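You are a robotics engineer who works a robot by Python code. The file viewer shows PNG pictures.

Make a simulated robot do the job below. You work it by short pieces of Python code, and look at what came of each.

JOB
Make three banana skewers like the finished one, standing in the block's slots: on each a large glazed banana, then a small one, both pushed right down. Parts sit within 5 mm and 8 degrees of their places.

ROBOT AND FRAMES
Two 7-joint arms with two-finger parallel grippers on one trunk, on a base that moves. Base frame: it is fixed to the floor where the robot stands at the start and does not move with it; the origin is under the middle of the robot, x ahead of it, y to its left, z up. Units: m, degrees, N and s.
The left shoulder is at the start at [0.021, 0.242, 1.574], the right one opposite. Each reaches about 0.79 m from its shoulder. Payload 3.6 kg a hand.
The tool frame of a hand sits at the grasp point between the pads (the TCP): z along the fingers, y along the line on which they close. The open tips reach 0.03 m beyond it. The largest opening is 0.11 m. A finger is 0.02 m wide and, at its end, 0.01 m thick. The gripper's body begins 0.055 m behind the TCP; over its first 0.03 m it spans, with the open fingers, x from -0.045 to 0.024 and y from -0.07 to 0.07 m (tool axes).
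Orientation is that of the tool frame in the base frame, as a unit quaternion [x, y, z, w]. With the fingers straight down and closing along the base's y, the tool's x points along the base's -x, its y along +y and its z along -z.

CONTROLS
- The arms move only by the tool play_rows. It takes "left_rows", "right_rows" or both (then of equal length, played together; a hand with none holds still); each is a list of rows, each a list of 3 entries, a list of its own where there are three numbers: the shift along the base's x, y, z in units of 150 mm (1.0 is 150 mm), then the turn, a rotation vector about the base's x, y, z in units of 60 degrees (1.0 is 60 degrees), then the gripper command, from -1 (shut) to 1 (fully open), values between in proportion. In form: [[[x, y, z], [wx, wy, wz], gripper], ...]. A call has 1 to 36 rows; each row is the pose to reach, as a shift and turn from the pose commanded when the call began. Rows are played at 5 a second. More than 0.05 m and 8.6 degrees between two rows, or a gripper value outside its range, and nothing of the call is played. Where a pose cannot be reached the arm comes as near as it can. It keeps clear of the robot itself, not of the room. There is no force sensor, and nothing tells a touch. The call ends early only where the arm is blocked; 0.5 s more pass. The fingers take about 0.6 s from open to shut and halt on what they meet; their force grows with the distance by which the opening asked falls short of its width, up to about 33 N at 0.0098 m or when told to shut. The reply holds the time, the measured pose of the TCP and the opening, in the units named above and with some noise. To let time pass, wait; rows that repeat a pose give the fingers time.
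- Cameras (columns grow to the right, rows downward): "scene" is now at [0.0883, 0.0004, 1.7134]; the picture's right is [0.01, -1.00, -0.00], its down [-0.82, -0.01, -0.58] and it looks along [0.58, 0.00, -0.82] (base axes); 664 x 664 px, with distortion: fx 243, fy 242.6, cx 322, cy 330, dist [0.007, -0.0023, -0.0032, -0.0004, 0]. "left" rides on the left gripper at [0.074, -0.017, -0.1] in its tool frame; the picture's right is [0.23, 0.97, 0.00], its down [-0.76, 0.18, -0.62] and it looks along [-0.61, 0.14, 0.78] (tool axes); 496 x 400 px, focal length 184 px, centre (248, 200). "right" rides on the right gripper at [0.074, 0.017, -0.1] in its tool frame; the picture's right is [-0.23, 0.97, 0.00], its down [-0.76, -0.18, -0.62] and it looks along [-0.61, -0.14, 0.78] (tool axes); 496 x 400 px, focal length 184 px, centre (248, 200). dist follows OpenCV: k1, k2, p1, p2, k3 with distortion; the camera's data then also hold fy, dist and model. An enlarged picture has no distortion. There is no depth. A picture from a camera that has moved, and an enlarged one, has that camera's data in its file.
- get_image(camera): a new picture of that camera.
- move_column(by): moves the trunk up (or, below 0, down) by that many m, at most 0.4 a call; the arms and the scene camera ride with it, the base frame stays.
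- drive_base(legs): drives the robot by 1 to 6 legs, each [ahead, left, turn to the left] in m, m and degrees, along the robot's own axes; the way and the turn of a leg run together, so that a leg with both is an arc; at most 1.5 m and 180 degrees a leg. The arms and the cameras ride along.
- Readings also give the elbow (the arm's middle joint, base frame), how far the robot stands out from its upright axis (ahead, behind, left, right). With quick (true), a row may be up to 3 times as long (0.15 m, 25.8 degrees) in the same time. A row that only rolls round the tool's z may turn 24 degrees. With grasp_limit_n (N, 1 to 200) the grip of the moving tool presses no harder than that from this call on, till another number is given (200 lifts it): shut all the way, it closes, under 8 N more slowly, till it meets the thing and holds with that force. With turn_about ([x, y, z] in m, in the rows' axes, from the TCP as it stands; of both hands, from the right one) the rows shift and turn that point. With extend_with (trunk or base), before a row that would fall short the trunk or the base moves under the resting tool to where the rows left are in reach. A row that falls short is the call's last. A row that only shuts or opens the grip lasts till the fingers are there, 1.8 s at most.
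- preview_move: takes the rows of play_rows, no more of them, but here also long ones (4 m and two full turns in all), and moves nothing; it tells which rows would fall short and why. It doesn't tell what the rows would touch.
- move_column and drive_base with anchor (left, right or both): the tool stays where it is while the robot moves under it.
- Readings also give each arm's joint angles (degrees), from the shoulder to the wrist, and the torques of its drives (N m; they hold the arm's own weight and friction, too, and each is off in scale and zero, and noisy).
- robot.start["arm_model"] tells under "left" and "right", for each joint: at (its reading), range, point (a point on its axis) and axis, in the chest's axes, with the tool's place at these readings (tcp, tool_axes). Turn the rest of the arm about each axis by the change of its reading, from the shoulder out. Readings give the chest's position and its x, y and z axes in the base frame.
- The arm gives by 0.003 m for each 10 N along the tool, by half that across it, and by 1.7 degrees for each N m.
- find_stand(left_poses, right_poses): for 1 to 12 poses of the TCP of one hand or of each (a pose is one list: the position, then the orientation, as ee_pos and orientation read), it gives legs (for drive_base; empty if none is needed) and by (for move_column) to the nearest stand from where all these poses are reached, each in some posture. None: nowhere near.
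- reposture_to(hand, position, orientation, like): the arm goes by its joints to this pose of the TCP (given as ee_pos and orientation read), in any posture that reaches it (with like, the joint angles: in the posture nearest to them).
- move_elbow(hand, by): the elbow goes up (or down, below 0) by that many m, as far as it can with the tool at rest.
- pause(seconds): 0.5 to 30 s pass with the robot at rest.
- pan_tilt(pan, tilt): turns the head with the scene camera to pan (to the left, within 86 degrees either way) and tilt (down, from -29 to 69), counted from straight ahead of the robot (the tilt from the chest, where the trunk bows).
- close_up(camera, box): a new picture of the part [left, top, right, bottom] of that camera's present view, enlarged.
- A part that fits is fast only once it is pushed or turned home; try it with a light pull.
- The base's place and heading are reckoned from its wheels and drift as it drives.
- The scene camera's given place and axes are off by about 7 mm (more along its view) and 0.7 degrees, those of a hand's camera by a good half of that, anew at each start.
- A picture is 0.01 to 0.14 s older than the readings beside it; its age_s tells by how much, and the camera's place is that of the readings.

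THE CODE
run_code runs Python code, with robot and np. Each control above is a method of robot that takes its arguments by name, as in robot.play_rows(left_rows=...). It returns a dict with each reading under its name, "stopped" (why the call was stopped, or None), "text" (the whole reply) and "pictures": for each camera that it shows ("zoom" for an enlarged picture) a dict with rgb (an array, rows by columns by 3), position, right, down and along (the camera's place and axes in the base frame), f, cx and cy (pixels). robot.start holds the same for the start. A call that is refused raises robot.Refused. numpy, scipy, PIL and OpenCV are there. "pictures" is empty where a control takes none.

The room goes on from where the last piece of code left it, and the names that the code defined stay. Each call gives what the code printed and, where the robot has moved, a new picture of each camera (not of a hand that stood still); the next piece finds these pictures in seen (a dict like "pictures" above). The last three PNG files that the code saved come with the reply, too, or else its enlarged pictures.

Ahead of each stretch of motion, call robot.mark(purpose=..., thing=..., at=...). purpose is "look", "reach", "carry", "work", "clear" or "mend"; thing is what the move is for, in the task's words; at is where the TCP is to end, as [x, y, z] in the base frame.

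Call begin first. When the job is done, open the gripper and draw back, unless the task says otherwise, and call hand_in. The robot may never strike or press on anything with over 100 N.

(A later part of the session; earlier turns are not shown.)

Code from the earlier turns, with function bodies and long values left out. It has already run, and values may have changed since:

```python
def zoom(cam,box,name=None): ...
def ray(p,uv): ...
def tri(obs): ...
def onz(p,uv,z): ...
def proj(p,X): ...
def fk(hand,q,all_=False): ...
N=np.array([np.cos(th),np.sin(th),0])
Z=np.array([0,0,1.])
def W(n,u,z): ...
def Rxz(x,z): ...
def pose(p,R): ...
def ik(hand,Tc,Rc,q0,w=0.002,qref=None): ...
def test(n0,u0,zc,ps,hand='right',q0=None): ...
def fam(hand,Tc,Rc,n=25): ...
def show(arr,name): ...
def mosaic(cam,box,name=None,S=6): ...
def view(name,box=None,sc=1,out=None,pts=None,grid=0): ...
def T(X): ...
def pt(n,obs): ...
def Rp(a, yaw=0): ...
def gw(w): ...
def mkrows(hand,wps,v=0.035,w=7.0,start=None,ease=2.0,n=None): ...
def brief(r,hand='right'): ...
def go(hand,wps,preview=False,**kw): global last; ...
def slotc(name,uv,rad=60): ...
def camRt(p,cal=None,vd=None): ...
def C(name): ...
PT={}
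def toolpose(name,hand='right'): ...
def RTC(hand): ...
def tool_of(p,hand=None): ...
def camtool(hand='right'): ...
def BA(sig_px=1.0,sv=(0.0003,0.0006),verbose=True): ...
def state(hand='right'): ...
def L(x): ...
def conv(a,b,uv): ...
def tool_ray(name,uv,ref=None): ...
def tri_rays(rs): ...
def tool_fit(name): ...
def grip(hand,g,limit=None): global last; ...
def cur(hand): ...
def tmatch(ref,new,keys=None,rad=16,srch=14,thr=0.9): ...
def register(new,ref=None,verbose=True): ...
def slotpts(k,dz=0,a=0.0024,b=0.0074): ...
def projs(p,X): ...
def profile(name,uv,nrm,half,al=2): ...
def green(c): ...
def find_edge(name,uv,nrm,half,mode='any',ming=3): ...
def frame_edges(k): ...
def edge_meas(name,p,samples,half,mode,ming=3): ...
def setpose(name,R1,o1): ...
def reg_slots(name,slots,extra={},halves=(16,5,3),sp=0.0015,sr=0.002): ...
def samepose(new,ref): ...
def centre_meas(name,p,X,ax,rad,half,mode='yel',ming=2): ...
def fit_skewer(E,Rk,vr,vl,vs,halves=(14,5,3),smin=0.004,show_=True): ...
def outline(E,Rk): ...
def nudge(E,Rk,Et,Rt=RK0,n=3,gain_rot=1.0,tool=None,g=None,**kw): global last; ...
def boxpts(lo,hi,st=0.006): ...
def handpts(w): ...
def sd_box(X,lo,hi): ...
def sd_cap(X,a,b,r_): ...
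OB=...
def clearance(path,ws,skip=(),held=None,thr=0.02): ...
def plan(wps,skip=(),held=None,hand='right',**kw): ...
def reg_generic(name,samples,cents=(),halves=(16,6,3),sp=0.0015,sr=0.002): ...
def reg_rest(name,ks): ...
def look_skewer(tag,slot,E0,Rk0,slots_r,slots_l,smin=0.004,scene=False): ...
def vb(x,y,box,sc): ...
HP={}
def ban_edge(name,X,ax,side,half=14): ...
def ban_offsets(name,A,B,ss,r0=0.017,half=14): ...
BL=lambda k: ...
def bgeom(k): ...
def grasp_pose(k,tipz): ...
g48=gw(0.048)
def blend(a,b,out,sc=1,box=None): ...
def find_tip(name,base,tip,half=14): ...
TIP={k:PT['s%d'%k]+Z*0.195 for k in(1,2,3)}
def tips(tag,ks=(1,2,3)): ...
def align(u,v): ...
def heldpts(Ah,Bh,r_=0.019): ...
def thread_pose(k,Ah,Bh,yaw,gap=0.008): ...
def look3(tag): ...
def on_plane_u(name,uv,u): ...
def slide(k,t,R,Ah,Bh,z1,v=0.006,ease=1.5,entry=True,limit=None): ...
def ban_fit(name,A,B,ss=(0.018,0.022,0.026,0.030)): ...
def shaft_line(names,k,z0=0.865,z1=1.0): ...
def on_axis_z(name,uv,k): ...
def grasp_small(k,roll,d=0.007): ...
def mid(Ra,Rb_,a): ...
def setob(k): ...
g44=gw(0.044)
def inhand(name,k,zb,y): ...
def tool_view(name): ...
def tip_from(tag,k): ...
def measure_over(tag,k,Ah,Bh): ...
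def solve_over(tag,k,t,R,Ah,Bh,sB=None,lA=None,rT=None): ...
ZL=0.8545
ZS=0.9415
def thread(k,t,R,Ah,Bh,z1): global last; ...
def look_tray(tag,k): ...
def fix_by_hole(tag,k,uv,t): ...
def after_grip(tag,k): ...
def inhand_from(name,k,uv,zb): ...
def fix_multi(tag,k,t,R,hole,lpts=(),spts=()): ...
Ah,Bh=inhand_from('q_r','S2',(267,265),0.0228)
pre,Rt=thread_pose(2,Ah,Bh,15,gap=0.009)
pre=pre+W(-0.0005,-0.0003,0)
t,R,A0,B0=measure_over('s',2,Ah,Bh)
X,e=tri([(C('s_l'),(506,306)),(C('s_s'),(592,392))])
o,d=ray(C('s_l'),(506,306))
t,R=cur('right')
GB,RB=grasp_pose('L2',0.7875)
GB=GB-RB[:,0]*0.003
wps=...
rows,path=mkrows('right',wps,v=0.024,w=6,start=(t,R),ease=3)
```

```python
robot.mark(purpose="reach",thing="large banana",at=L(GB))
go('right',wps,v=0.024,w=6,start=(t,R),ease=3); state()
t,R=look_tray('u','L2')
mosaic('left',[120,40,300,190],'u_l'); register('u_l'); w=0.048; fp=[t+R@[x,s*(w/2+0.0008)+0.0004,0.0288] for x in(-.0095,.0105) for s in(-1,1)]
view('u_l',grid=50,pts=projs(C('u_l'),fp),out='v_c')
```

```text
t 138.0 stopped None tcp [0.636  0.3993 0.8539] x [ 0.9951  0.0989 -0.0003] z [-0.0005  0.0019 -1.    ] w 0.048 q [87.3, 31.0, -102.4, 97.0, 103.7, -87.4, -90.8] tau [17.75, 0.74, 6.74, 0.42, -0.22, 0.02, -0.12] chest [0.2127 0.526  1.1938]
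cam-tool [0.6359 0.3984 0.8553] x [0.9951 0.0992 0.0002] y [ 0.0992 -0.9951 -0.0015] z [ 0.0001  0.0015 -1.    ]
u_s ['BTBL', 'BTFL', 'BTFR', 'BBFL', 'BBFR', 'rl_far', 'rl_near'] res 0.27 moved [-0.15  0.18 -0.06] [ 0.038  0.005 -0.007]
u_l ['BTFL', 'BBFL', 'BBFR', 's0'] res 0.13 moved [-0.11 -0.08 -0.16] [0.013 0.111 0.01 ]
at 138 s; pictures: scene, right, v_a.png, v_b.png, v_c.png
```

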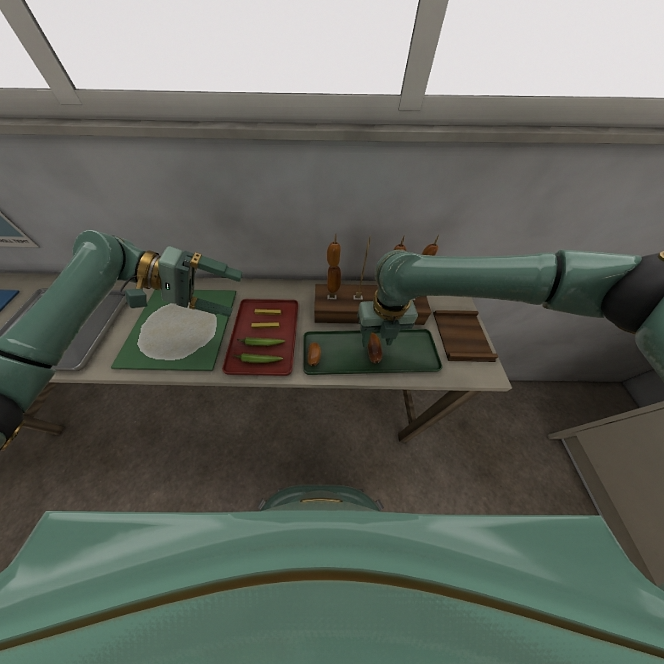

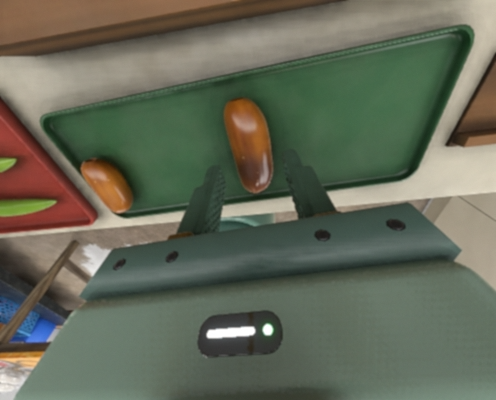

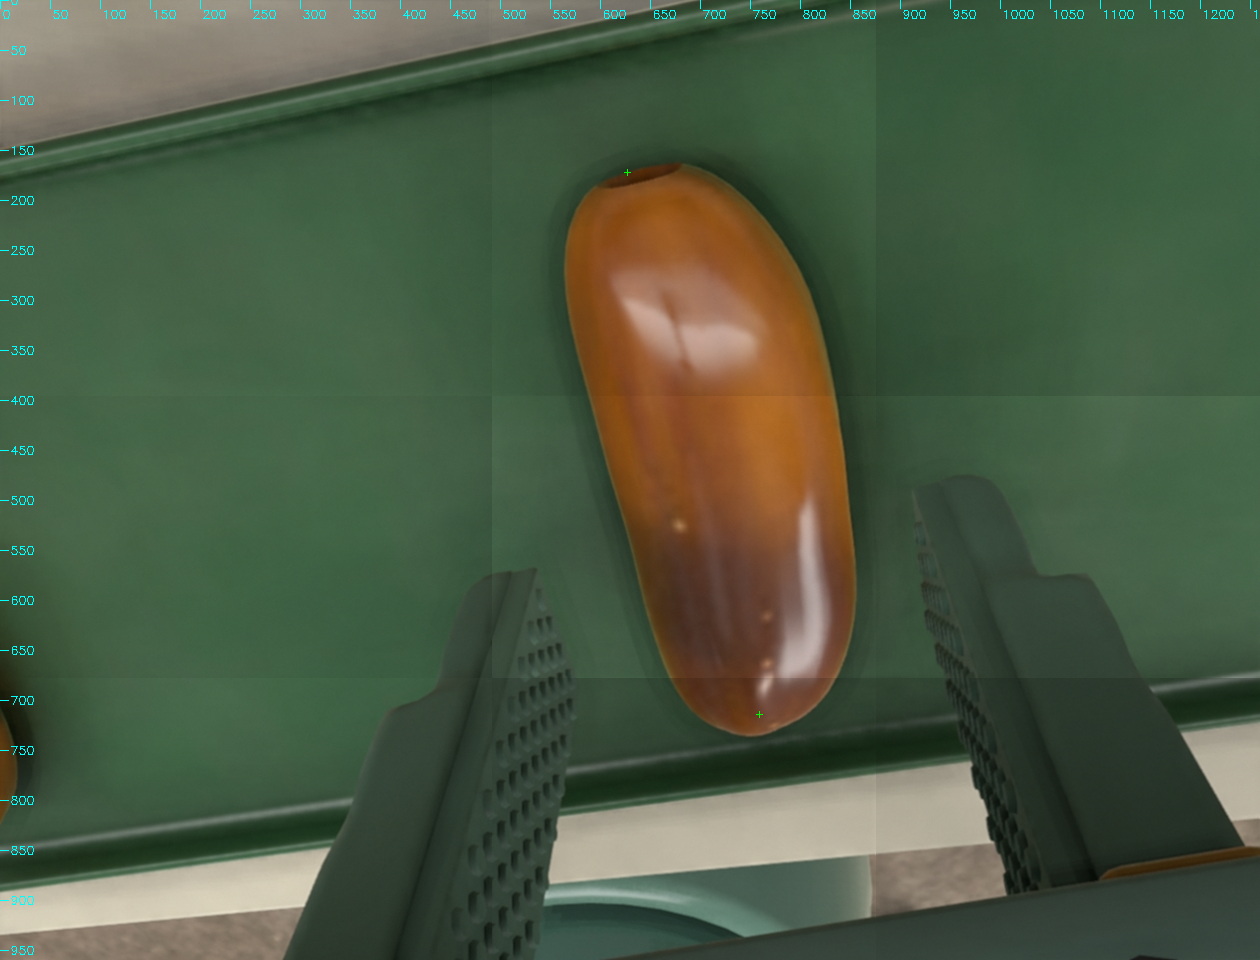

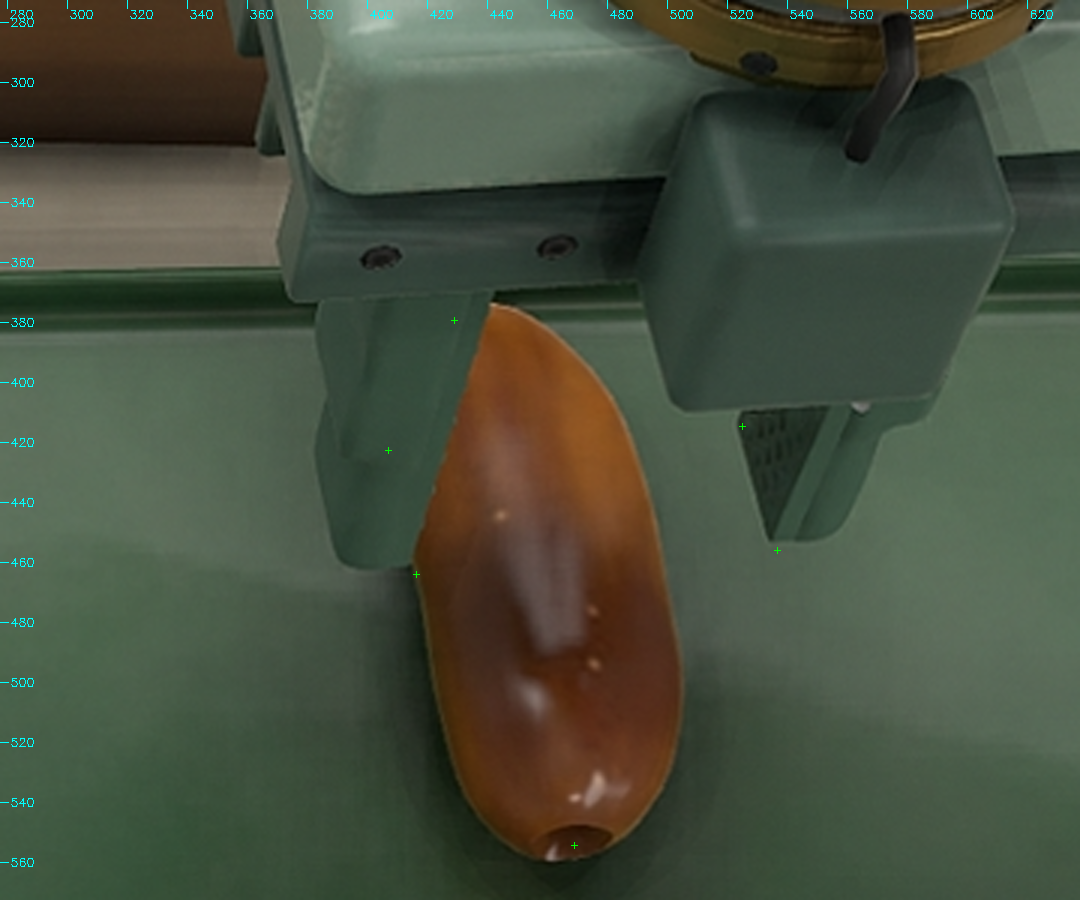

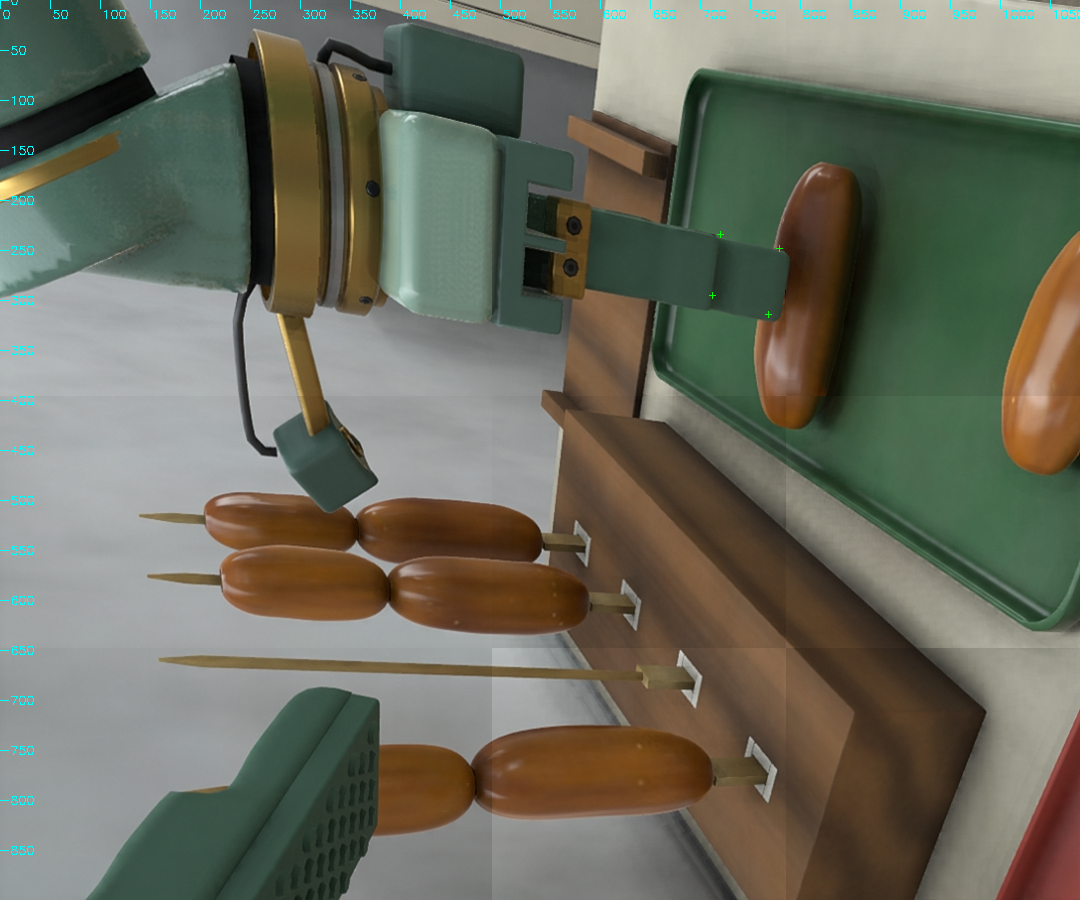

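```python
t=fix_multi('u','L2',t,R,(639,175),spts=[(np.array([-.0095,0.0252,0.0288]),(534,452.5))]); print(T(t))
tc,_=tool_of('u_r'); o=ban_offsets('u_r',HP['L2a']+tc-t,HP['L2b']+tc-t,[-0.025,0,0.025],r0=0.017,half=35); print(o*1e3)
mosaic('right',[70,145,152,215],'u_r2'); view('u_r2',sc=2,grid=20,pts=[proj(C('u_r2'),HP['S1b']+tc-t)],out='v_a'); du=tc-t
go('right',[(GB,RB,g48)],v=0.011,ease=1.5,start=(t,R))
grip('right',-1,limit=9)
t,R,Ah,Bh=after_grip('v','L2')
```

```text
correction mm [0.7436 1.269  1.3313] [-0.1  0.  -0.1  0.1]
[0.6367 0.4002 0.8559]
[[-15.0464  18.6354]
 [-14.5034  20.309 ]
 [-14.0079  18.8115]]
t 139.4 stopped None tcp [0.6369 0.3976 0.8166] x [ 0.9959  0.0907 -0.0017] z [-0.0015 -0.0024 -1.    ] w 0.048 q [82.4, 29.4, -102.7, 92.5, 99.0, -83.9, -93.0] tau [18.01, 1.09, 6.24, 1.83, -0.19, 0.0, -0.08] chest [0.2127 0.526  1.1937]
t 141.1 stopped None tcp [0.637  0.3976 0.8162] x [ 0.9959  0.0907 -0.0056] z [-0.0054 -0.0034 -1.    ] w 0.0318 q [82.5, 29.4, -102.7, 92.3, 99.3, -84.1, -93.2] tau [18.31, 0.58, 6.64, 1.19, -0.14, -0.03, -0.06] chest [0.2128 0.5259 1.1937]
[0.6373 0.3977 0.8155] [-0.0391 -0.0046  0.017 ] [ 0.0475 -0.005   0.0158]
at 141 s; pictures: scene, right, v_a.png, v_c.png
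```

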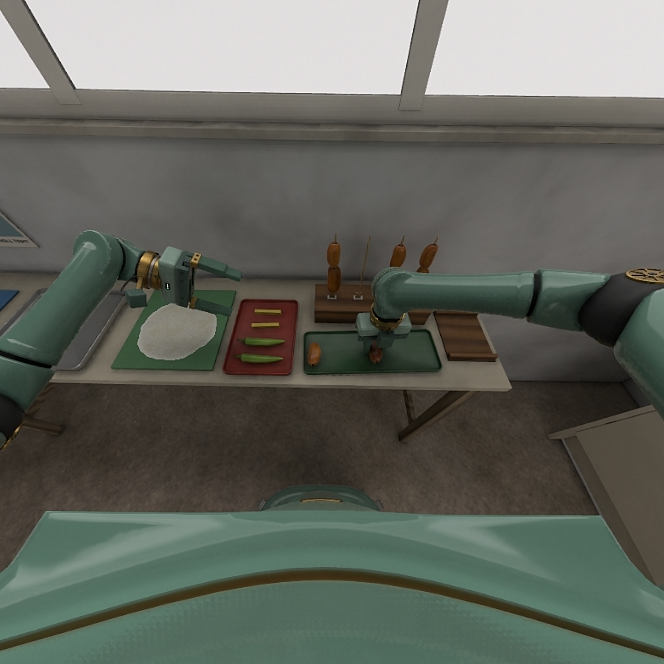

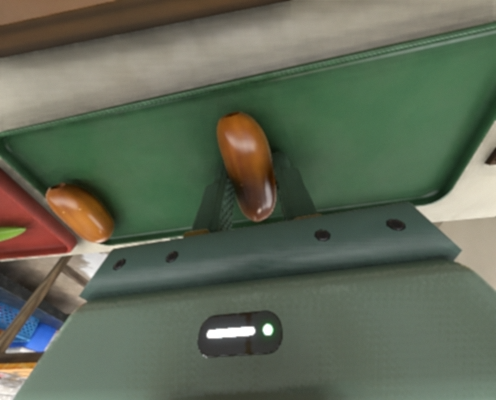

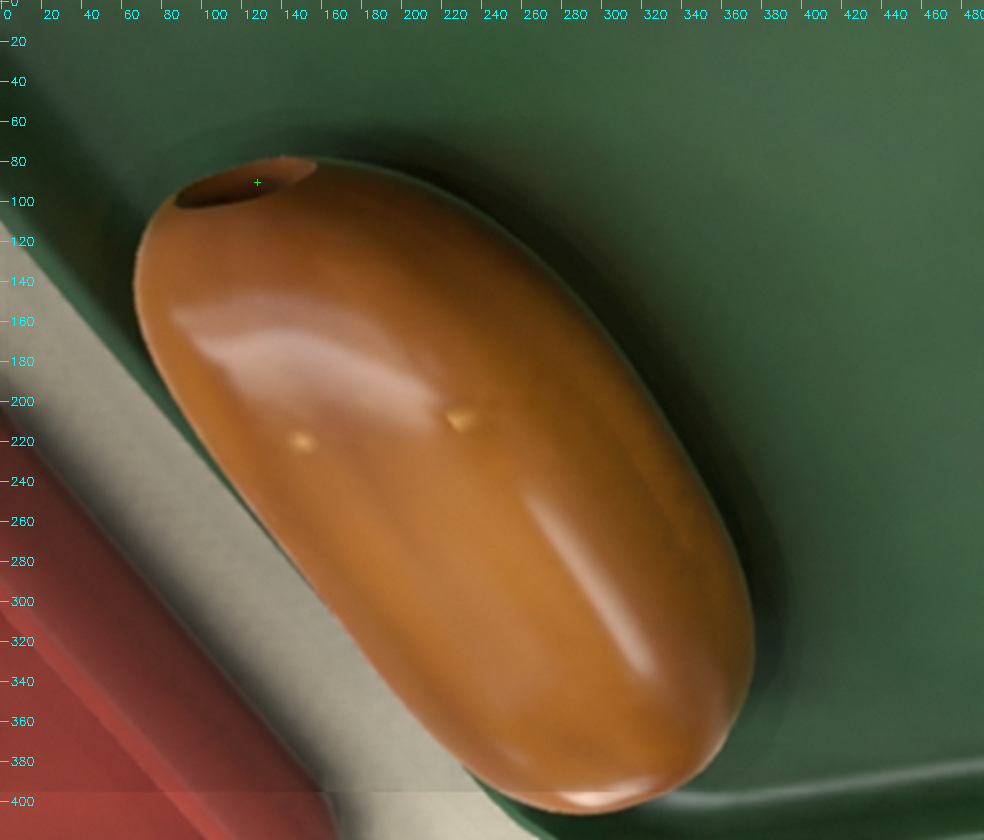

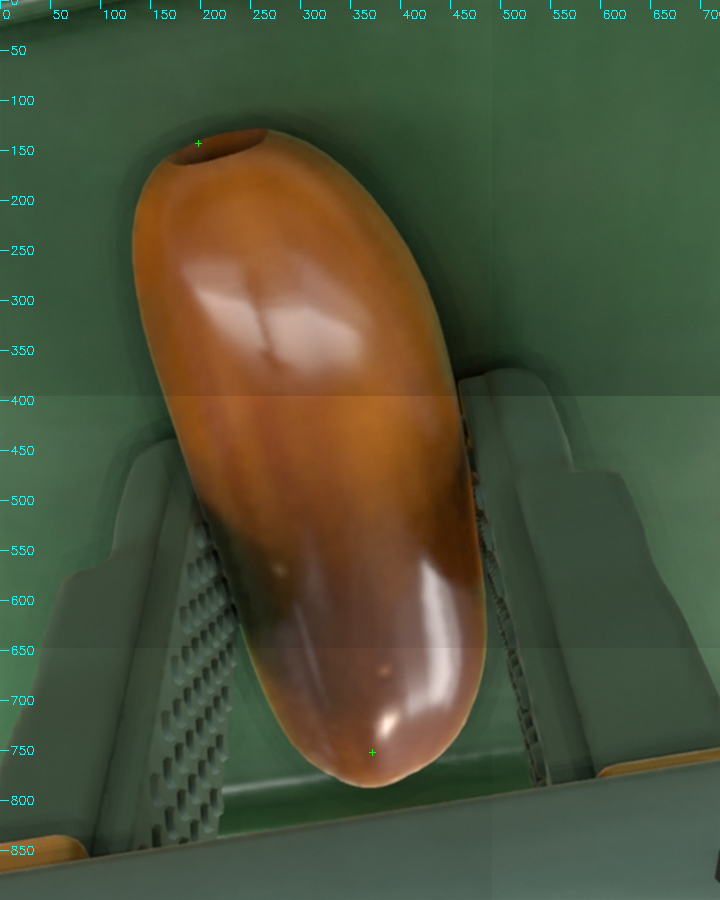

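```python
import inspect
print(OB)
print(TIP)
print(T(t),R)
```

```text
{'table': ('b', (0.545, 0.075, 0.7), (0.93, 2, 0.78)), 'wall': ('b', (0.91, -1, 0), (1.2, 2, 2)), 'block': ('b', (0.7295, 0.245, 0.78), (0.829, 0.555, 0.8345)), 'rest': ('b', (0.615, 0.088, 0.78), (0.785, 0.212, 0.785)), 'rail': ('b', (0.6195, 0.0895, 0.78), (0.6287, 0.2095, 0.7971)), 'fin': ('c', (0.781, 0.508, 0.87), (0.782, 0.508, 1.015), 0.018), 'sk1': ('c', (0.779, 0.4356, 0.83), (0.775, 0.4356, 1.03), 0.003), 'lefthand': ('b', (0.56, 0.685, 0.89), (0.71, 1.0, 1.06)), 'S1': ('c', array([0.6015, 0.552 , 0.798 ]), array([0.637 , 0.5517, 0.798 ]), 0.0155), 'L2': ('c', array([0.6135, 0.3965, 0.798 ]), array([0.669 , 0.4018, 0.798 ]), 0.0172), 'sk2': ('c', (0.779, 0.3634, 0.83), (0.779, 0.3634, 1.03), 0.003), 'sk3': ('c', (0.779, 0.2912, 0.83), (0.779, 0.2912, 1.03), 0.003), 'tray': ('b', (0.57, 0.232, 0.77), (0.707, 0.582, 0.7825)), 'rimR': ('c', (0.59, 0.2338, 0.79), (0.7, 0.2395, 0.79), 0.0017), 'rimL': ('c', (0.575, 0.5772, 0.79), (0.69, 0.5817, 0.79), 0.0017), 'rimF': ('c', (0.6913, 0.57, 0.79), (0.7062, 0.245, 0.79), 0.0017), 'rimN': ('c', (0.5705, 0.57, 0.79), (0.5855, 0.245, 0.79), 0.0017), 'b3': ('c', (0.7793, 0.2905, 0.87), (0.7793, 0.2905, 0.99), 0.0175), 'b2': ('c', (0.7793, 0.3634, 0.87), (0.7793, 0.3634, 0.99), 0.019)}
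{1: array([0.8816, 0.1139, 1.03  ]), 2: array([0.8564, 0.0475, 1.03  ]), 3: array([ 0.8303, -0.0218,  1.0298])}
[0.6373 0.3977 0.8155] [[ 0.9571 -0.2897 -0.0058]
 [-0.2898 -0.9571 -0.0004]
 [-0.0055  0.002  -1.    ]]
at 141 s; pictures: none, as the robot has not moved
```

```python
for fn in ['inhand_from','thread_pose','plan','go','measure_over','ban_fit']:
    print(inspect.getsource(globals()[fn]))
Ah,Bh=inhand_from('v_r','L2',(218,147),0.0172)
print(Ah,Bh)
```

```text
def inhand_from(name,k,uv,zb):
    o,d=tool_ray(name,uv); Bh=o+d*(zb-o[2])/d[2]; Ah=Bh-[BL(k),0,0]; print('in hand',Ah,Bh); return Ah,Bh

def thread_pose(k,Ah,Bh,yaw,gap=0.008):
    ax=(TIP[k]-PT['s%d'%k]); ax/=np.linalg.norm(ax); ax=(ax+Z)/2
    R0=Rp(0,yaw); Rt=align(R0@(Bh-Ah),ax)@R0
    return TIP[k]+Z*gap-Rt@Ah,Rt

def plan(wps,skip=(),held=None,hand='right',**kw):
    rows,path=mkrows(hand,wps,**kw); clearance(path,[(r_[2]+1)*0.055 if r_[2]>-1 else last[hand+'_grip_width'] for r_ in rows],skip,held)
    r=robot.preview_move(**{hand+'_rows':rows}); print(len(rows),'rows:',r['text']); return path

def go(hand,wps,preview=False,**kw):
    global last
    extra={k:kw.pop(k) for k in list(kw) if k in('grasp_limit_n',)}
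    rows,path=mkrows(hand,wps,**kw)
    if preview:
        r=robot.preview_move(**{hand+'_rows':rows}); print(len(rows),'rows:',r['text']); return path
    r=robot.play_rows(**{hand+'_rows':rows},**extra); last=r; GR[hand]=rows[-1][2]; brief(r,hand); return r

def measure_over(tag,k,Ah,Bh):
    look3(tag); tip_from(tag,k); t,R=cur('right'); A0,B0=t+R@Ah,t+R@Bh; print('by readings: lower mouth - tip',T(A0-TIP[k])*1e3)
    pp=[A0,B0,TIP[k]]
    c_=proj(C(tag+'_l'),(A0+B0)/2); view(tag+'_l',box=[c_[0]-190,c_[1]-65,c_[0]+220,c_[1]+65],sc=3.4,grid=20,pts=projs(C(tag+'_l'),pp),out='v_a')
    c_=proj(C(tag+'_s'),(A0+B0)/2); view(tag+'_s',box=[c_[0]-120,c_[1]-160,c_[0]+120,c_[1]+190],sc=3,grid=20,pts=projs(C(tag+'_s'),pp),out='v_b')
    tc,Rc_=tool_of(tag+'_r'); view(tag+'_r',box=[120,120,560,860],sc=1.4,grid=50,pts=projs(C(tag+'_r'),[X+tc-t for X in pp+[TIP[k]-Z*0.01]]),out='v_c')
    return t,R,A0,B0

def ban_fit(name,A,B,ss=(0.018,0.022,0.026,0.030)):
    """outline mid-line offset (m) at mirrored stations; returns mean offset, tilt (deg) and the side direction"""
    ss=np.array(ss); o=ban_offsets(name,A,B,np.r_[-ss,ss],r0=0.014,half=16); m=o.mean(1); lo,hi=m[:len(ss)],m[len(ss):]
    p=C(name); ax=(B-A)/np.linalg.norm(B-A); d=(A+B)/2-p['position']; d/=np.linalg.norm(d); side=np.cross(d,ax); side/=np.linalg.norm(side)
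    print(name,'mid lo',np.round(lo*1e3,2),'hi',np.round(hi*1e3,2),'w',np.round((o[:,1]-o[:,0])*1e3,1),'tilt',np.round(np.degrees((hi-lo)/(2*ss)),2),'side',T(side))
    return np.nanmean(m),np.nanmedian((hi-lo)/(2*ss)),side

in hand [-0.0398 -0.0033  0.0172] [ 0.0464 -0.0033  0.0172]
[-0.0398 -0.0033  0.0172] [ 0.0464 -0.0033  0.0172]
at 141 s; pictures: none, as the robot has not moved
```

```python
OB.pop('L2',None)
pre,Rt=thread_pose(1,Ah,Bh,yaw=15,gap=0.010)
print(T(pre),T(Rt[:,2]),T(Rt[:,0]))
wps=[(t-R[:,2]*0.055-N*0.006,mid(R,Rt,0.02),-1),(W(0.65,0.41,1.0),mid(R,Rt,0.5),-1),(W(0.715,0.425,1.095),mid(R,Rt,0.95),-1),(pre+Z*0.011,Rt,-1),(pre,Rt,-1)]
path=plan(wps,held=heldpts(Ah,Bh),v=0.03,w=6.5,start=(t,R),ease=3)
for p_,R_ in path: print(T(p_),T(p_+R_@Ah))
```

```text
[0.7585 0.4283 1.0796] [0.9659 0.2588 0.011 ] [-0.0116  0.0008  0.9999]
clearance: {'fing-table': (0.0113, 0), 'fing-tray': (0.0088, 0), 'body-b2': (0.0161, 0), 'held-table': (0.0041, 0), 'held-sk1': (0.0105, 19), 'held-tray': (0.0016, 0), 'held-rimF': (0.0151, 0), 'held-rimN': (0.0168, 0)}
20 rows: every row is in reach
[0.6366 0.3977 0.8204] [0.5966 0.3974 0.8033]
[0.6346 0.3978 0.8351] [0.5947 0.3975 0.8177]
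[0.632  0.3978 0.8597] [0.5923 0.3975 0.8417]
[0.6318 0.3981 0.8853] [0.5936 0.3978 0.8644]
[0.6329 0.3991 0.907 ] [0.5973 0.3989 0.882 ]
[0.635  0.4007 0.9269] [0.6023 0.4007 0.8982]
[0.6378 0.4028 0.9455] [0.6085 0.403  0.9134]
[0.6411 0.405  0.9631] [0.6155 0.4057 0.9279]
[0.645  0.4074 0.98  ] [0.6234 0.4085 0.9423]
[0.6491 0.4096 0.9966] [0.6318 0.4113 0.9568]
[0.6539 0.4117 1.0142] [0.641  0.414  0.9727]
[0.6604 0.4139 1.0337] [0.6521 0.417  0.9911]
[0.6686 0.4163 1.0532] [0.665  0.4201 1.01  ]
[0.6787 0.4188 1.071 ] [0.6798 0.4234 1.0277]
[0.6909 0.4212 1.085 ] [0.6966 0.4267 1.0423]
[0.7051 0.4236 1.0934] [0.7155 0.43   1.0517]
[0.7264 0.4261 1.0947] [0.7404 0.4332 1.0541]
[0.751  0.4278 1.0929] [0.7663 0.4352 1.0529]
[0.7585 0.4283 1.0846] [0.7748 0.4359 1.0449]
[0.7585 0.4283 1.0796] [0.7748 0.4359 1.04  ]
at 141 s; pictures: scene
```

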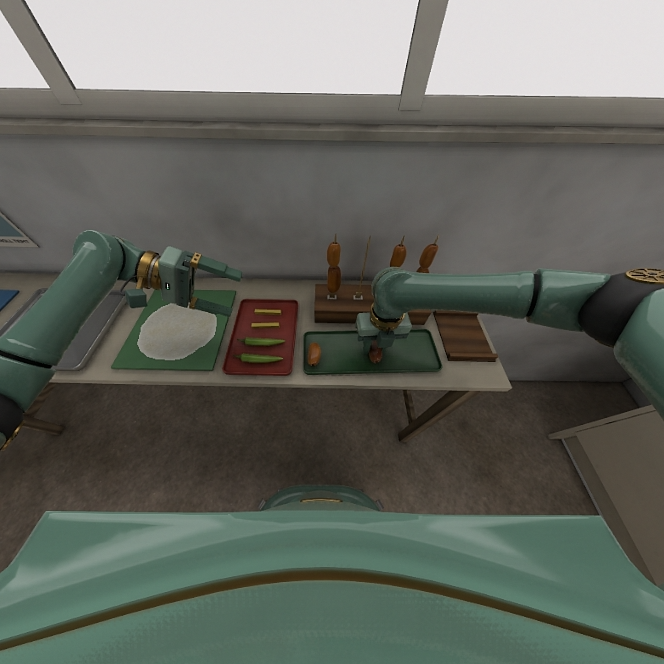

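```python
clearance([(pre-Z*dz,Rt) for dz in np.linspace(0,0.188,20)],0.048,skip=('sk1',),thr=0.03)
robot.mark(purpose="carry",thing="large glazed banana",at=L(pre))
go('right',wps,v=0.03,w=6.5,start=(t,R),ease=3)
TIP1_old=TIP[1].copy()
t,R,A0,B0=measure_over('w',1,Ah,Bh)
print(T(TIP1_old),T(TIP[1]))
print(ban_fit('w_l',A0,B0))
```

```text
clearance: {'fing-fin': (0.021, 19), 'fing-sk2': (0.0239, 4), 'fing-b2': (0.008, 8), 'body-block': (0.0237, 19)}
t 145.3 stopped None tcp [0.7596 0.4279 1.0806] x [-0.017   0.0018  0.9999] z [0.9653 0.2606 0.016 ] w 0.0318 q [88.4, 39.8, -100.5, 115.1, 0.1, -75.3, -55.7] tau [17.05, 1.09, 7.37, 1.16, -0.9, -0.8, -0.09] chest [0.212  0.5256 1.1926]
code58:7: RuntimeWarning: Mean of empty slice.
  pts=np.array(pts); a=proj(p,tip); c=pts.mean(0); d=np.linalg.svd(pts-c)[2][0]; d*=np.sign(d@(a-c))
numpy/_core/_methods.py:144: RuntimeWarning: invalid value encountered in scalar divide
  ret = ret.dtype.type(ret / rcount)
Traceback (most recent call last):
  File "code92", line 5, in <module>
    t,R,A0,B0=measure_over('w',1,Ah,Bh)
              ~~~~~~~~~~~~^^^^^^^^^^^^^
  File "code72", line 11, in measure_over
    look3(tag); tip_from(tag,k); t,R=cur('right'); A0,B0=t+R@Ah,t+R@Bh; print('by readings: lower mouth - tip',T(A0-TIP[k])*1e3)
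                ~~~~~~~~^^^^^^^
  File "code72", line 2, in tip_from
    X,e=tri([(C(v),find_tip(v,PT['s%d'%k],TIP[k])) for v in(tag+'_s',tag+'_l')]); TIP[k]=X; print('tip',k,T(X),e)
                   ~~~~~~~~^^^^^^^^^^^^^^^^^^^^^^
  File "code58", line 7, in find_tip
    pts=np.array(pts); a=proj(p,tip); c=pts.mean(0); d=np.linalg.svd(pts-c)[2][0]; d*=np.sign(d@(a-c))
                                                       ~~~~~~~~~~~~~^^^^^^^
numpy.linalg.LinAlgError: 1-dimensional array given. Array must be at least two-dimensional
at 145 s; pictures: scene, right, 1069_zoom.png, 1070_zoom.png, 1071_zoom.png
```

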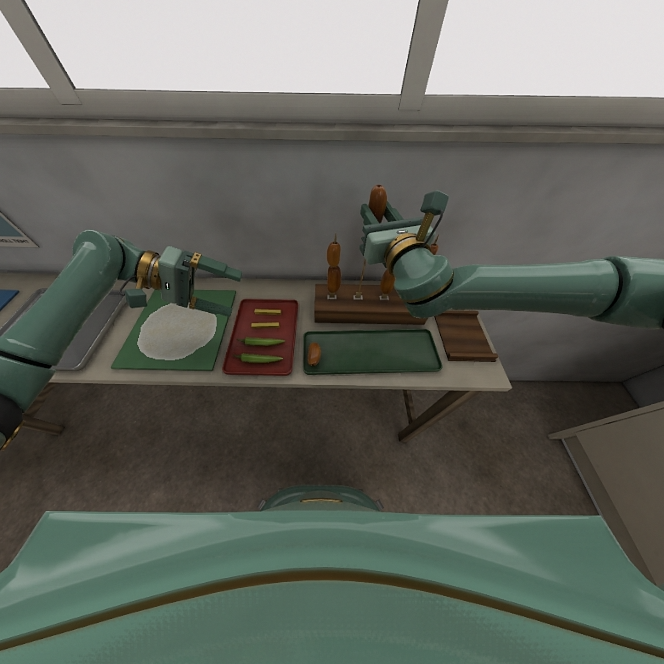

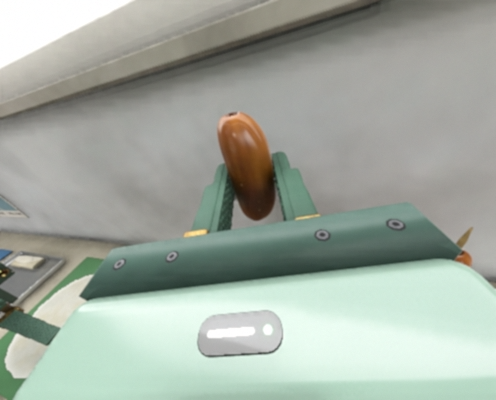

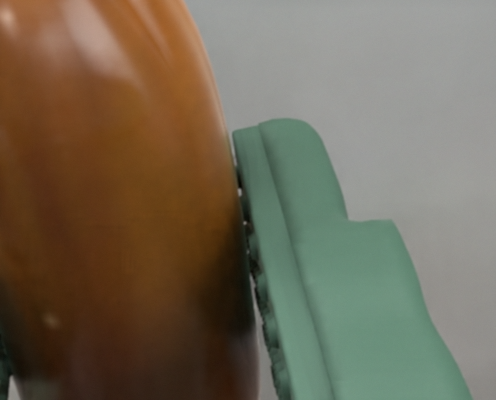

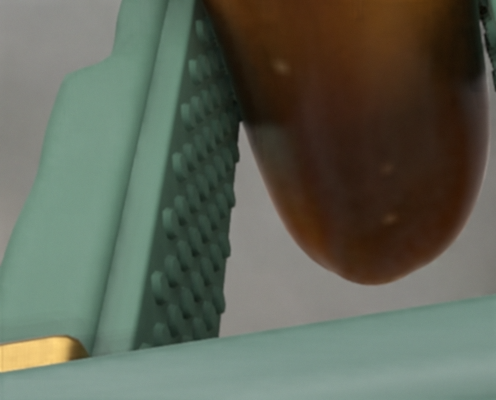

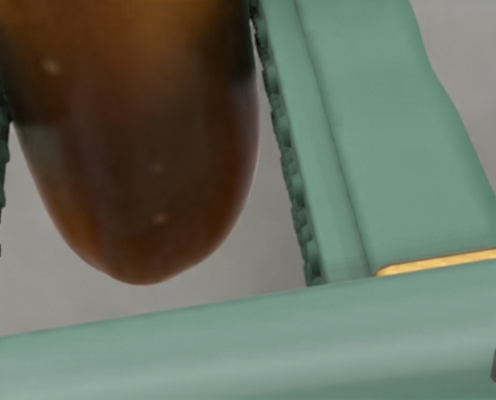

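```python
def measure_over2(tag,k,Ah,Bh,take=True):
    if take: look3(tag)
    t,R=cur('right'); A0,B0=t+R@Ah,t+R@Bh; print('by readings: lower mouth - tip',T(A0-TIP[k])*1e3)
    pp=[A0,B0,TIP[k]]
    c_=proj(C(tag+'_l'),(A0+B0)/2); view(tag+'_l',box=[c_[0]-190,c_[1]-65,c_[0]+220,c_[1]+65],sc=3.4,grid=20,pts=projs(C(tag+'_l'),pp),out='v_a')
    print('left',np.round(projs(C(tag+'_l'),pp),1))
    c_=proj(C(tag+'_s'),(A0+B0)/2); view(tag+'_s',box=[c_[0]-120,c_[1]-160,c_[0]+120,c_[1]+190],sc=3,grid=20,pts=projs(C(tag+'_s'),pp),out='v_b')
    print('scene',np.round(projs(C(tag+'_s'),pp),1))
    tc,Rc_=tool_of(tag+'_r'); view(tag+'_r',box=[120,120,560,860],sc=1.4,grid=50,pts=projs(C(tag+'_r'),[X+tc-t for X in pp+[TIP[k]-Z*0.01]]),out='v_c')
    print('right',np.round(projs(C(tag+'_r'),[X+tc-t for X in pp]),1))
    return t,R,A0,B0
print(T(TIP[1]))
t,R,A0,B0=measure_over2('w',1,Ah,Bh,take=False)
print(ban_fit('w_l',A0,B0))
```

```text
[0.7748 0.4359 1.03  ]
by readings: lower mouth - tip [ 1.2654 -0.2161 10.414 ]
left [[480.2 392.2]
 [140.3 382.2]
 [515.7 389.6]]
scene [[395.4 361.9]
 [445.8  99.3]
 [390.  391.1]]
right [[380.5 753. ]
 [218.3 146.9]
 [389.9 808. ]]
w_l mid lo [-0.73 -0.72 -0.78 -0.99] hi [-0.94 -1.05 -1.3  -1.51] w [29.9 29.4 28.6 27.4 29.1 28.2 27.  25.3] tilt [-0.33 -0.43 -0.57 -0.5 ] side [-0.8941 -0.4476 -0.0148]
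(np.float64(-0.001000962373421508), np.float64(-0.008069525194296314), array([-0.9967, -0.0801, -0.0148]))
at 145 s; pictures: v_a.png, v_b.png, v_c.png
```

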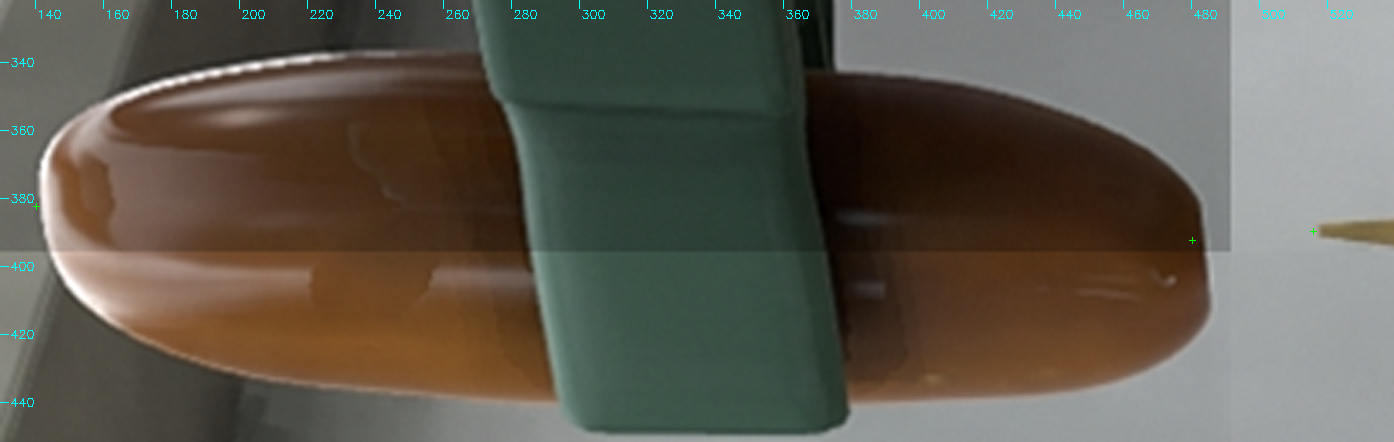

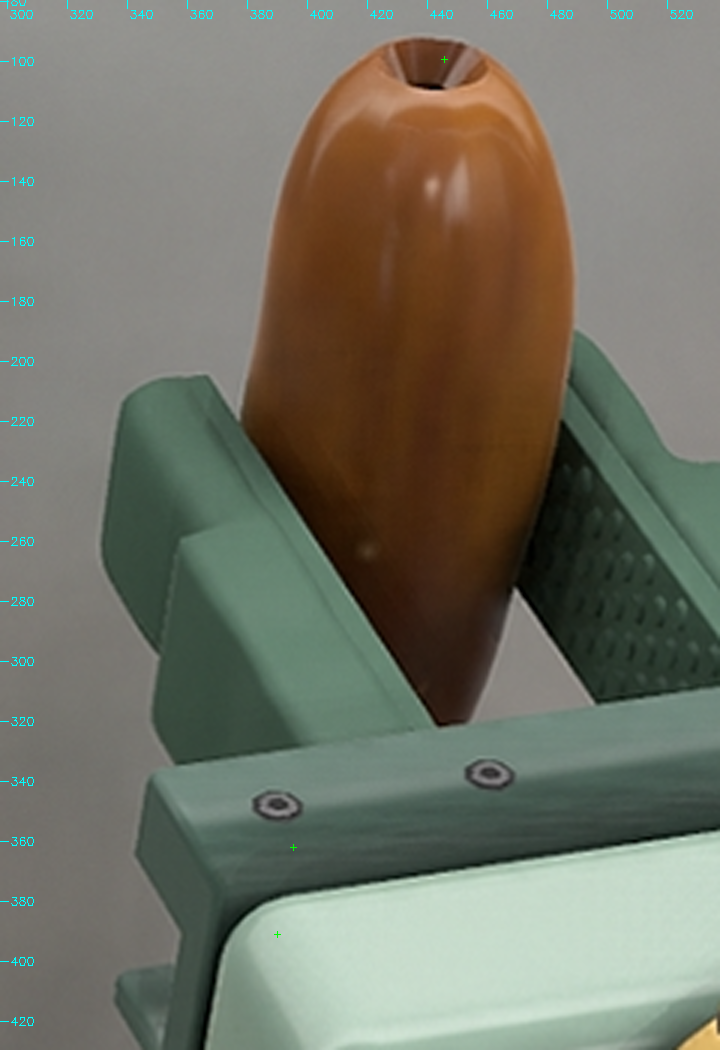

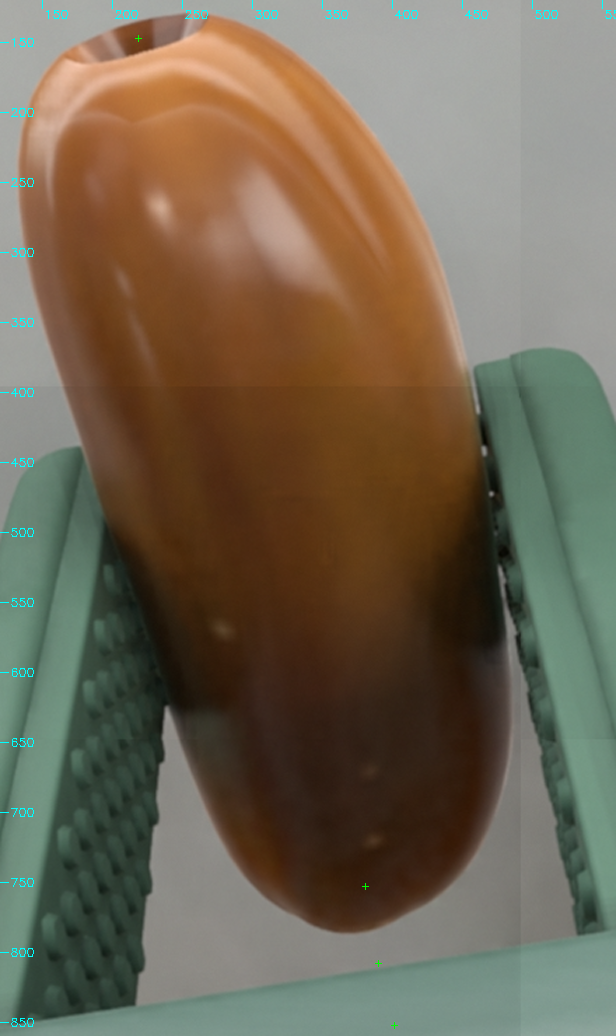

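```python
an=np.linspace(0,2*np.pi,16,endpoint=False)
ring=lambda c,r_: [c+r_*np.array([0,np.cos(a),np.sin(a)]) for a in an]
tc,Rc_=tool_of('w_r')
view('w_r',box=[260,660,500,860],sc=4,grid=20,pts=projs(C('w_r'),[tc+Rc_@X for X in ring(Ah,0.0055)]),out='v_a')
view('w_r',box=[130,90,330,230],sc=4,grid=20,pts=projs(C('w_r'),[tc+Rc_@X for X in ring(Bh,0.0055)]),out='v_b')
view('w_l',box=[420,340,560,450],sc=7,grid=10,pts=projs(C('w_l'),[t+R@X for X in ring(Ah,0.0055)]+[TIP[1]]),out='v_c')
```

```text
at 145 s; pictures: v_a.png, v_b.png, v_c.png
```

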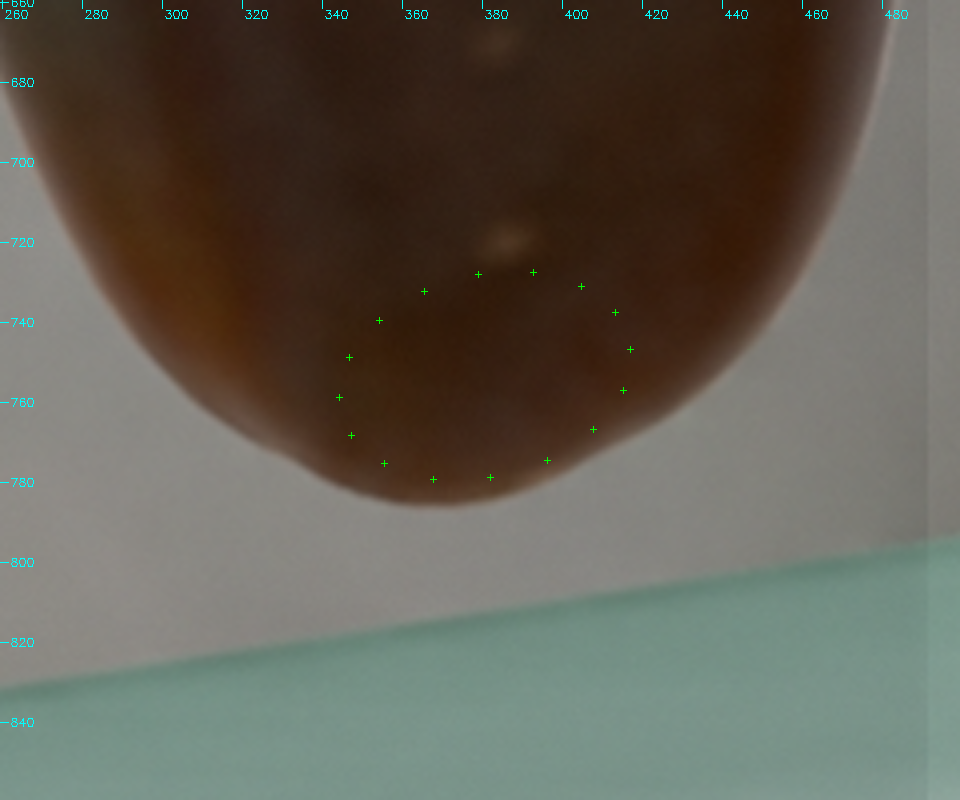

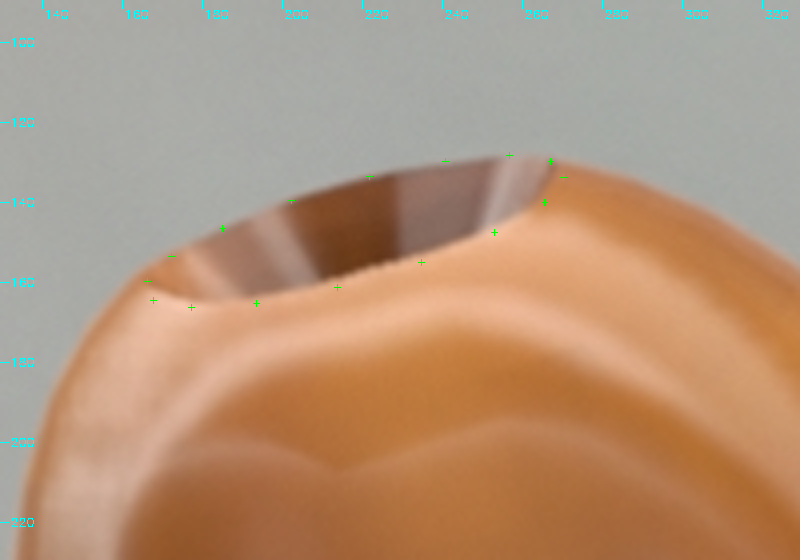

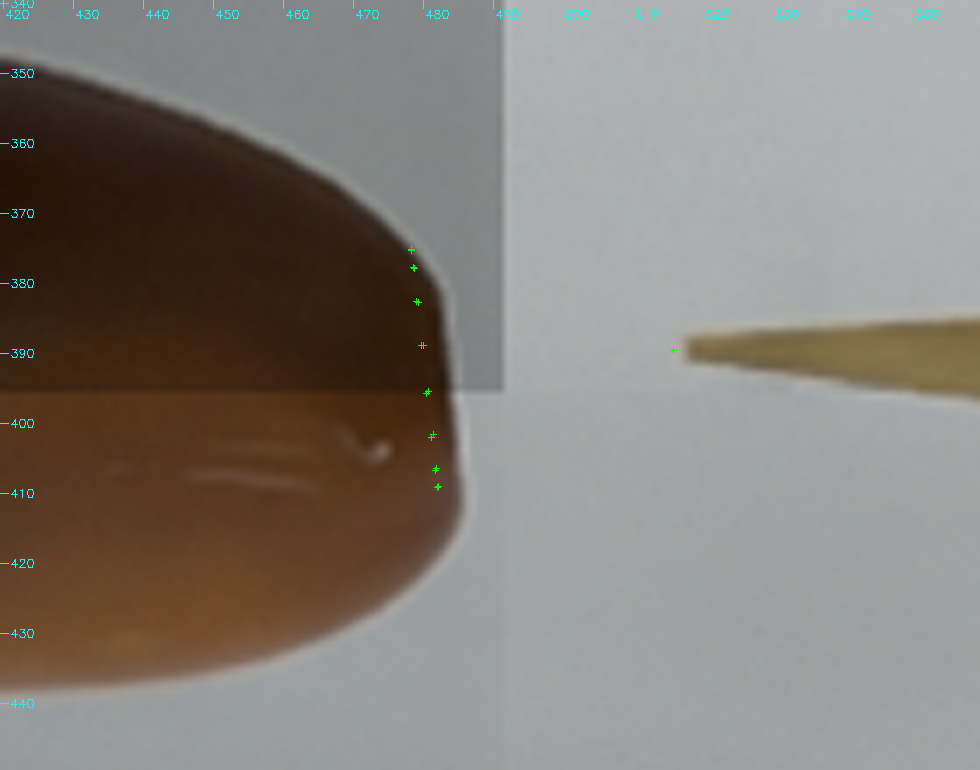

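```python
t_read=t.copy()
t=solve_over('w',1,t,R,Ah,Bh,sB=(441.7,100.7),lA=(484.3,397))
```

```text
hand correction mm [ 1.2449  0.8505 -0.9956] res [ 0.  0. -0. -0.] lower mouth - tip [2.5103 0.6344 9.4184]
at 145 s; pictures: none, as the robot has not moved
```

```python
robot.mark(purpose="work",thing="large glazed banana",at=L(np.r_[PT['s1'][:2],ZL]-R@Ah))
thread(1,t,R,Ah,Bh,ZL-0.002)
look3('x'); view('x_l',box=[450,130,1200,600],sc=1.7,grid=50,out='v_a'); view('x_s',out='v_b')
```

```text
t 149.7 stopped None tcp [0.7619 0.4285 0.8961] x [-0.0036  0.0018  1.    ] z [0.9658 0.2593 0.003 ] w 0.0318 q [69.9, 30.4, -108.0, 90.8, -25.5, -73.4, -35.7] tau [12.64, 1.29, 3.52, 1.95, -0.14, 0.09, -0.02] chest [0.2123 0.5257 1.1943]
wanted [0.7636 0.4279 0.8923]
at 150 s; pictures: scene, right, v_a.png, v_b.png
```

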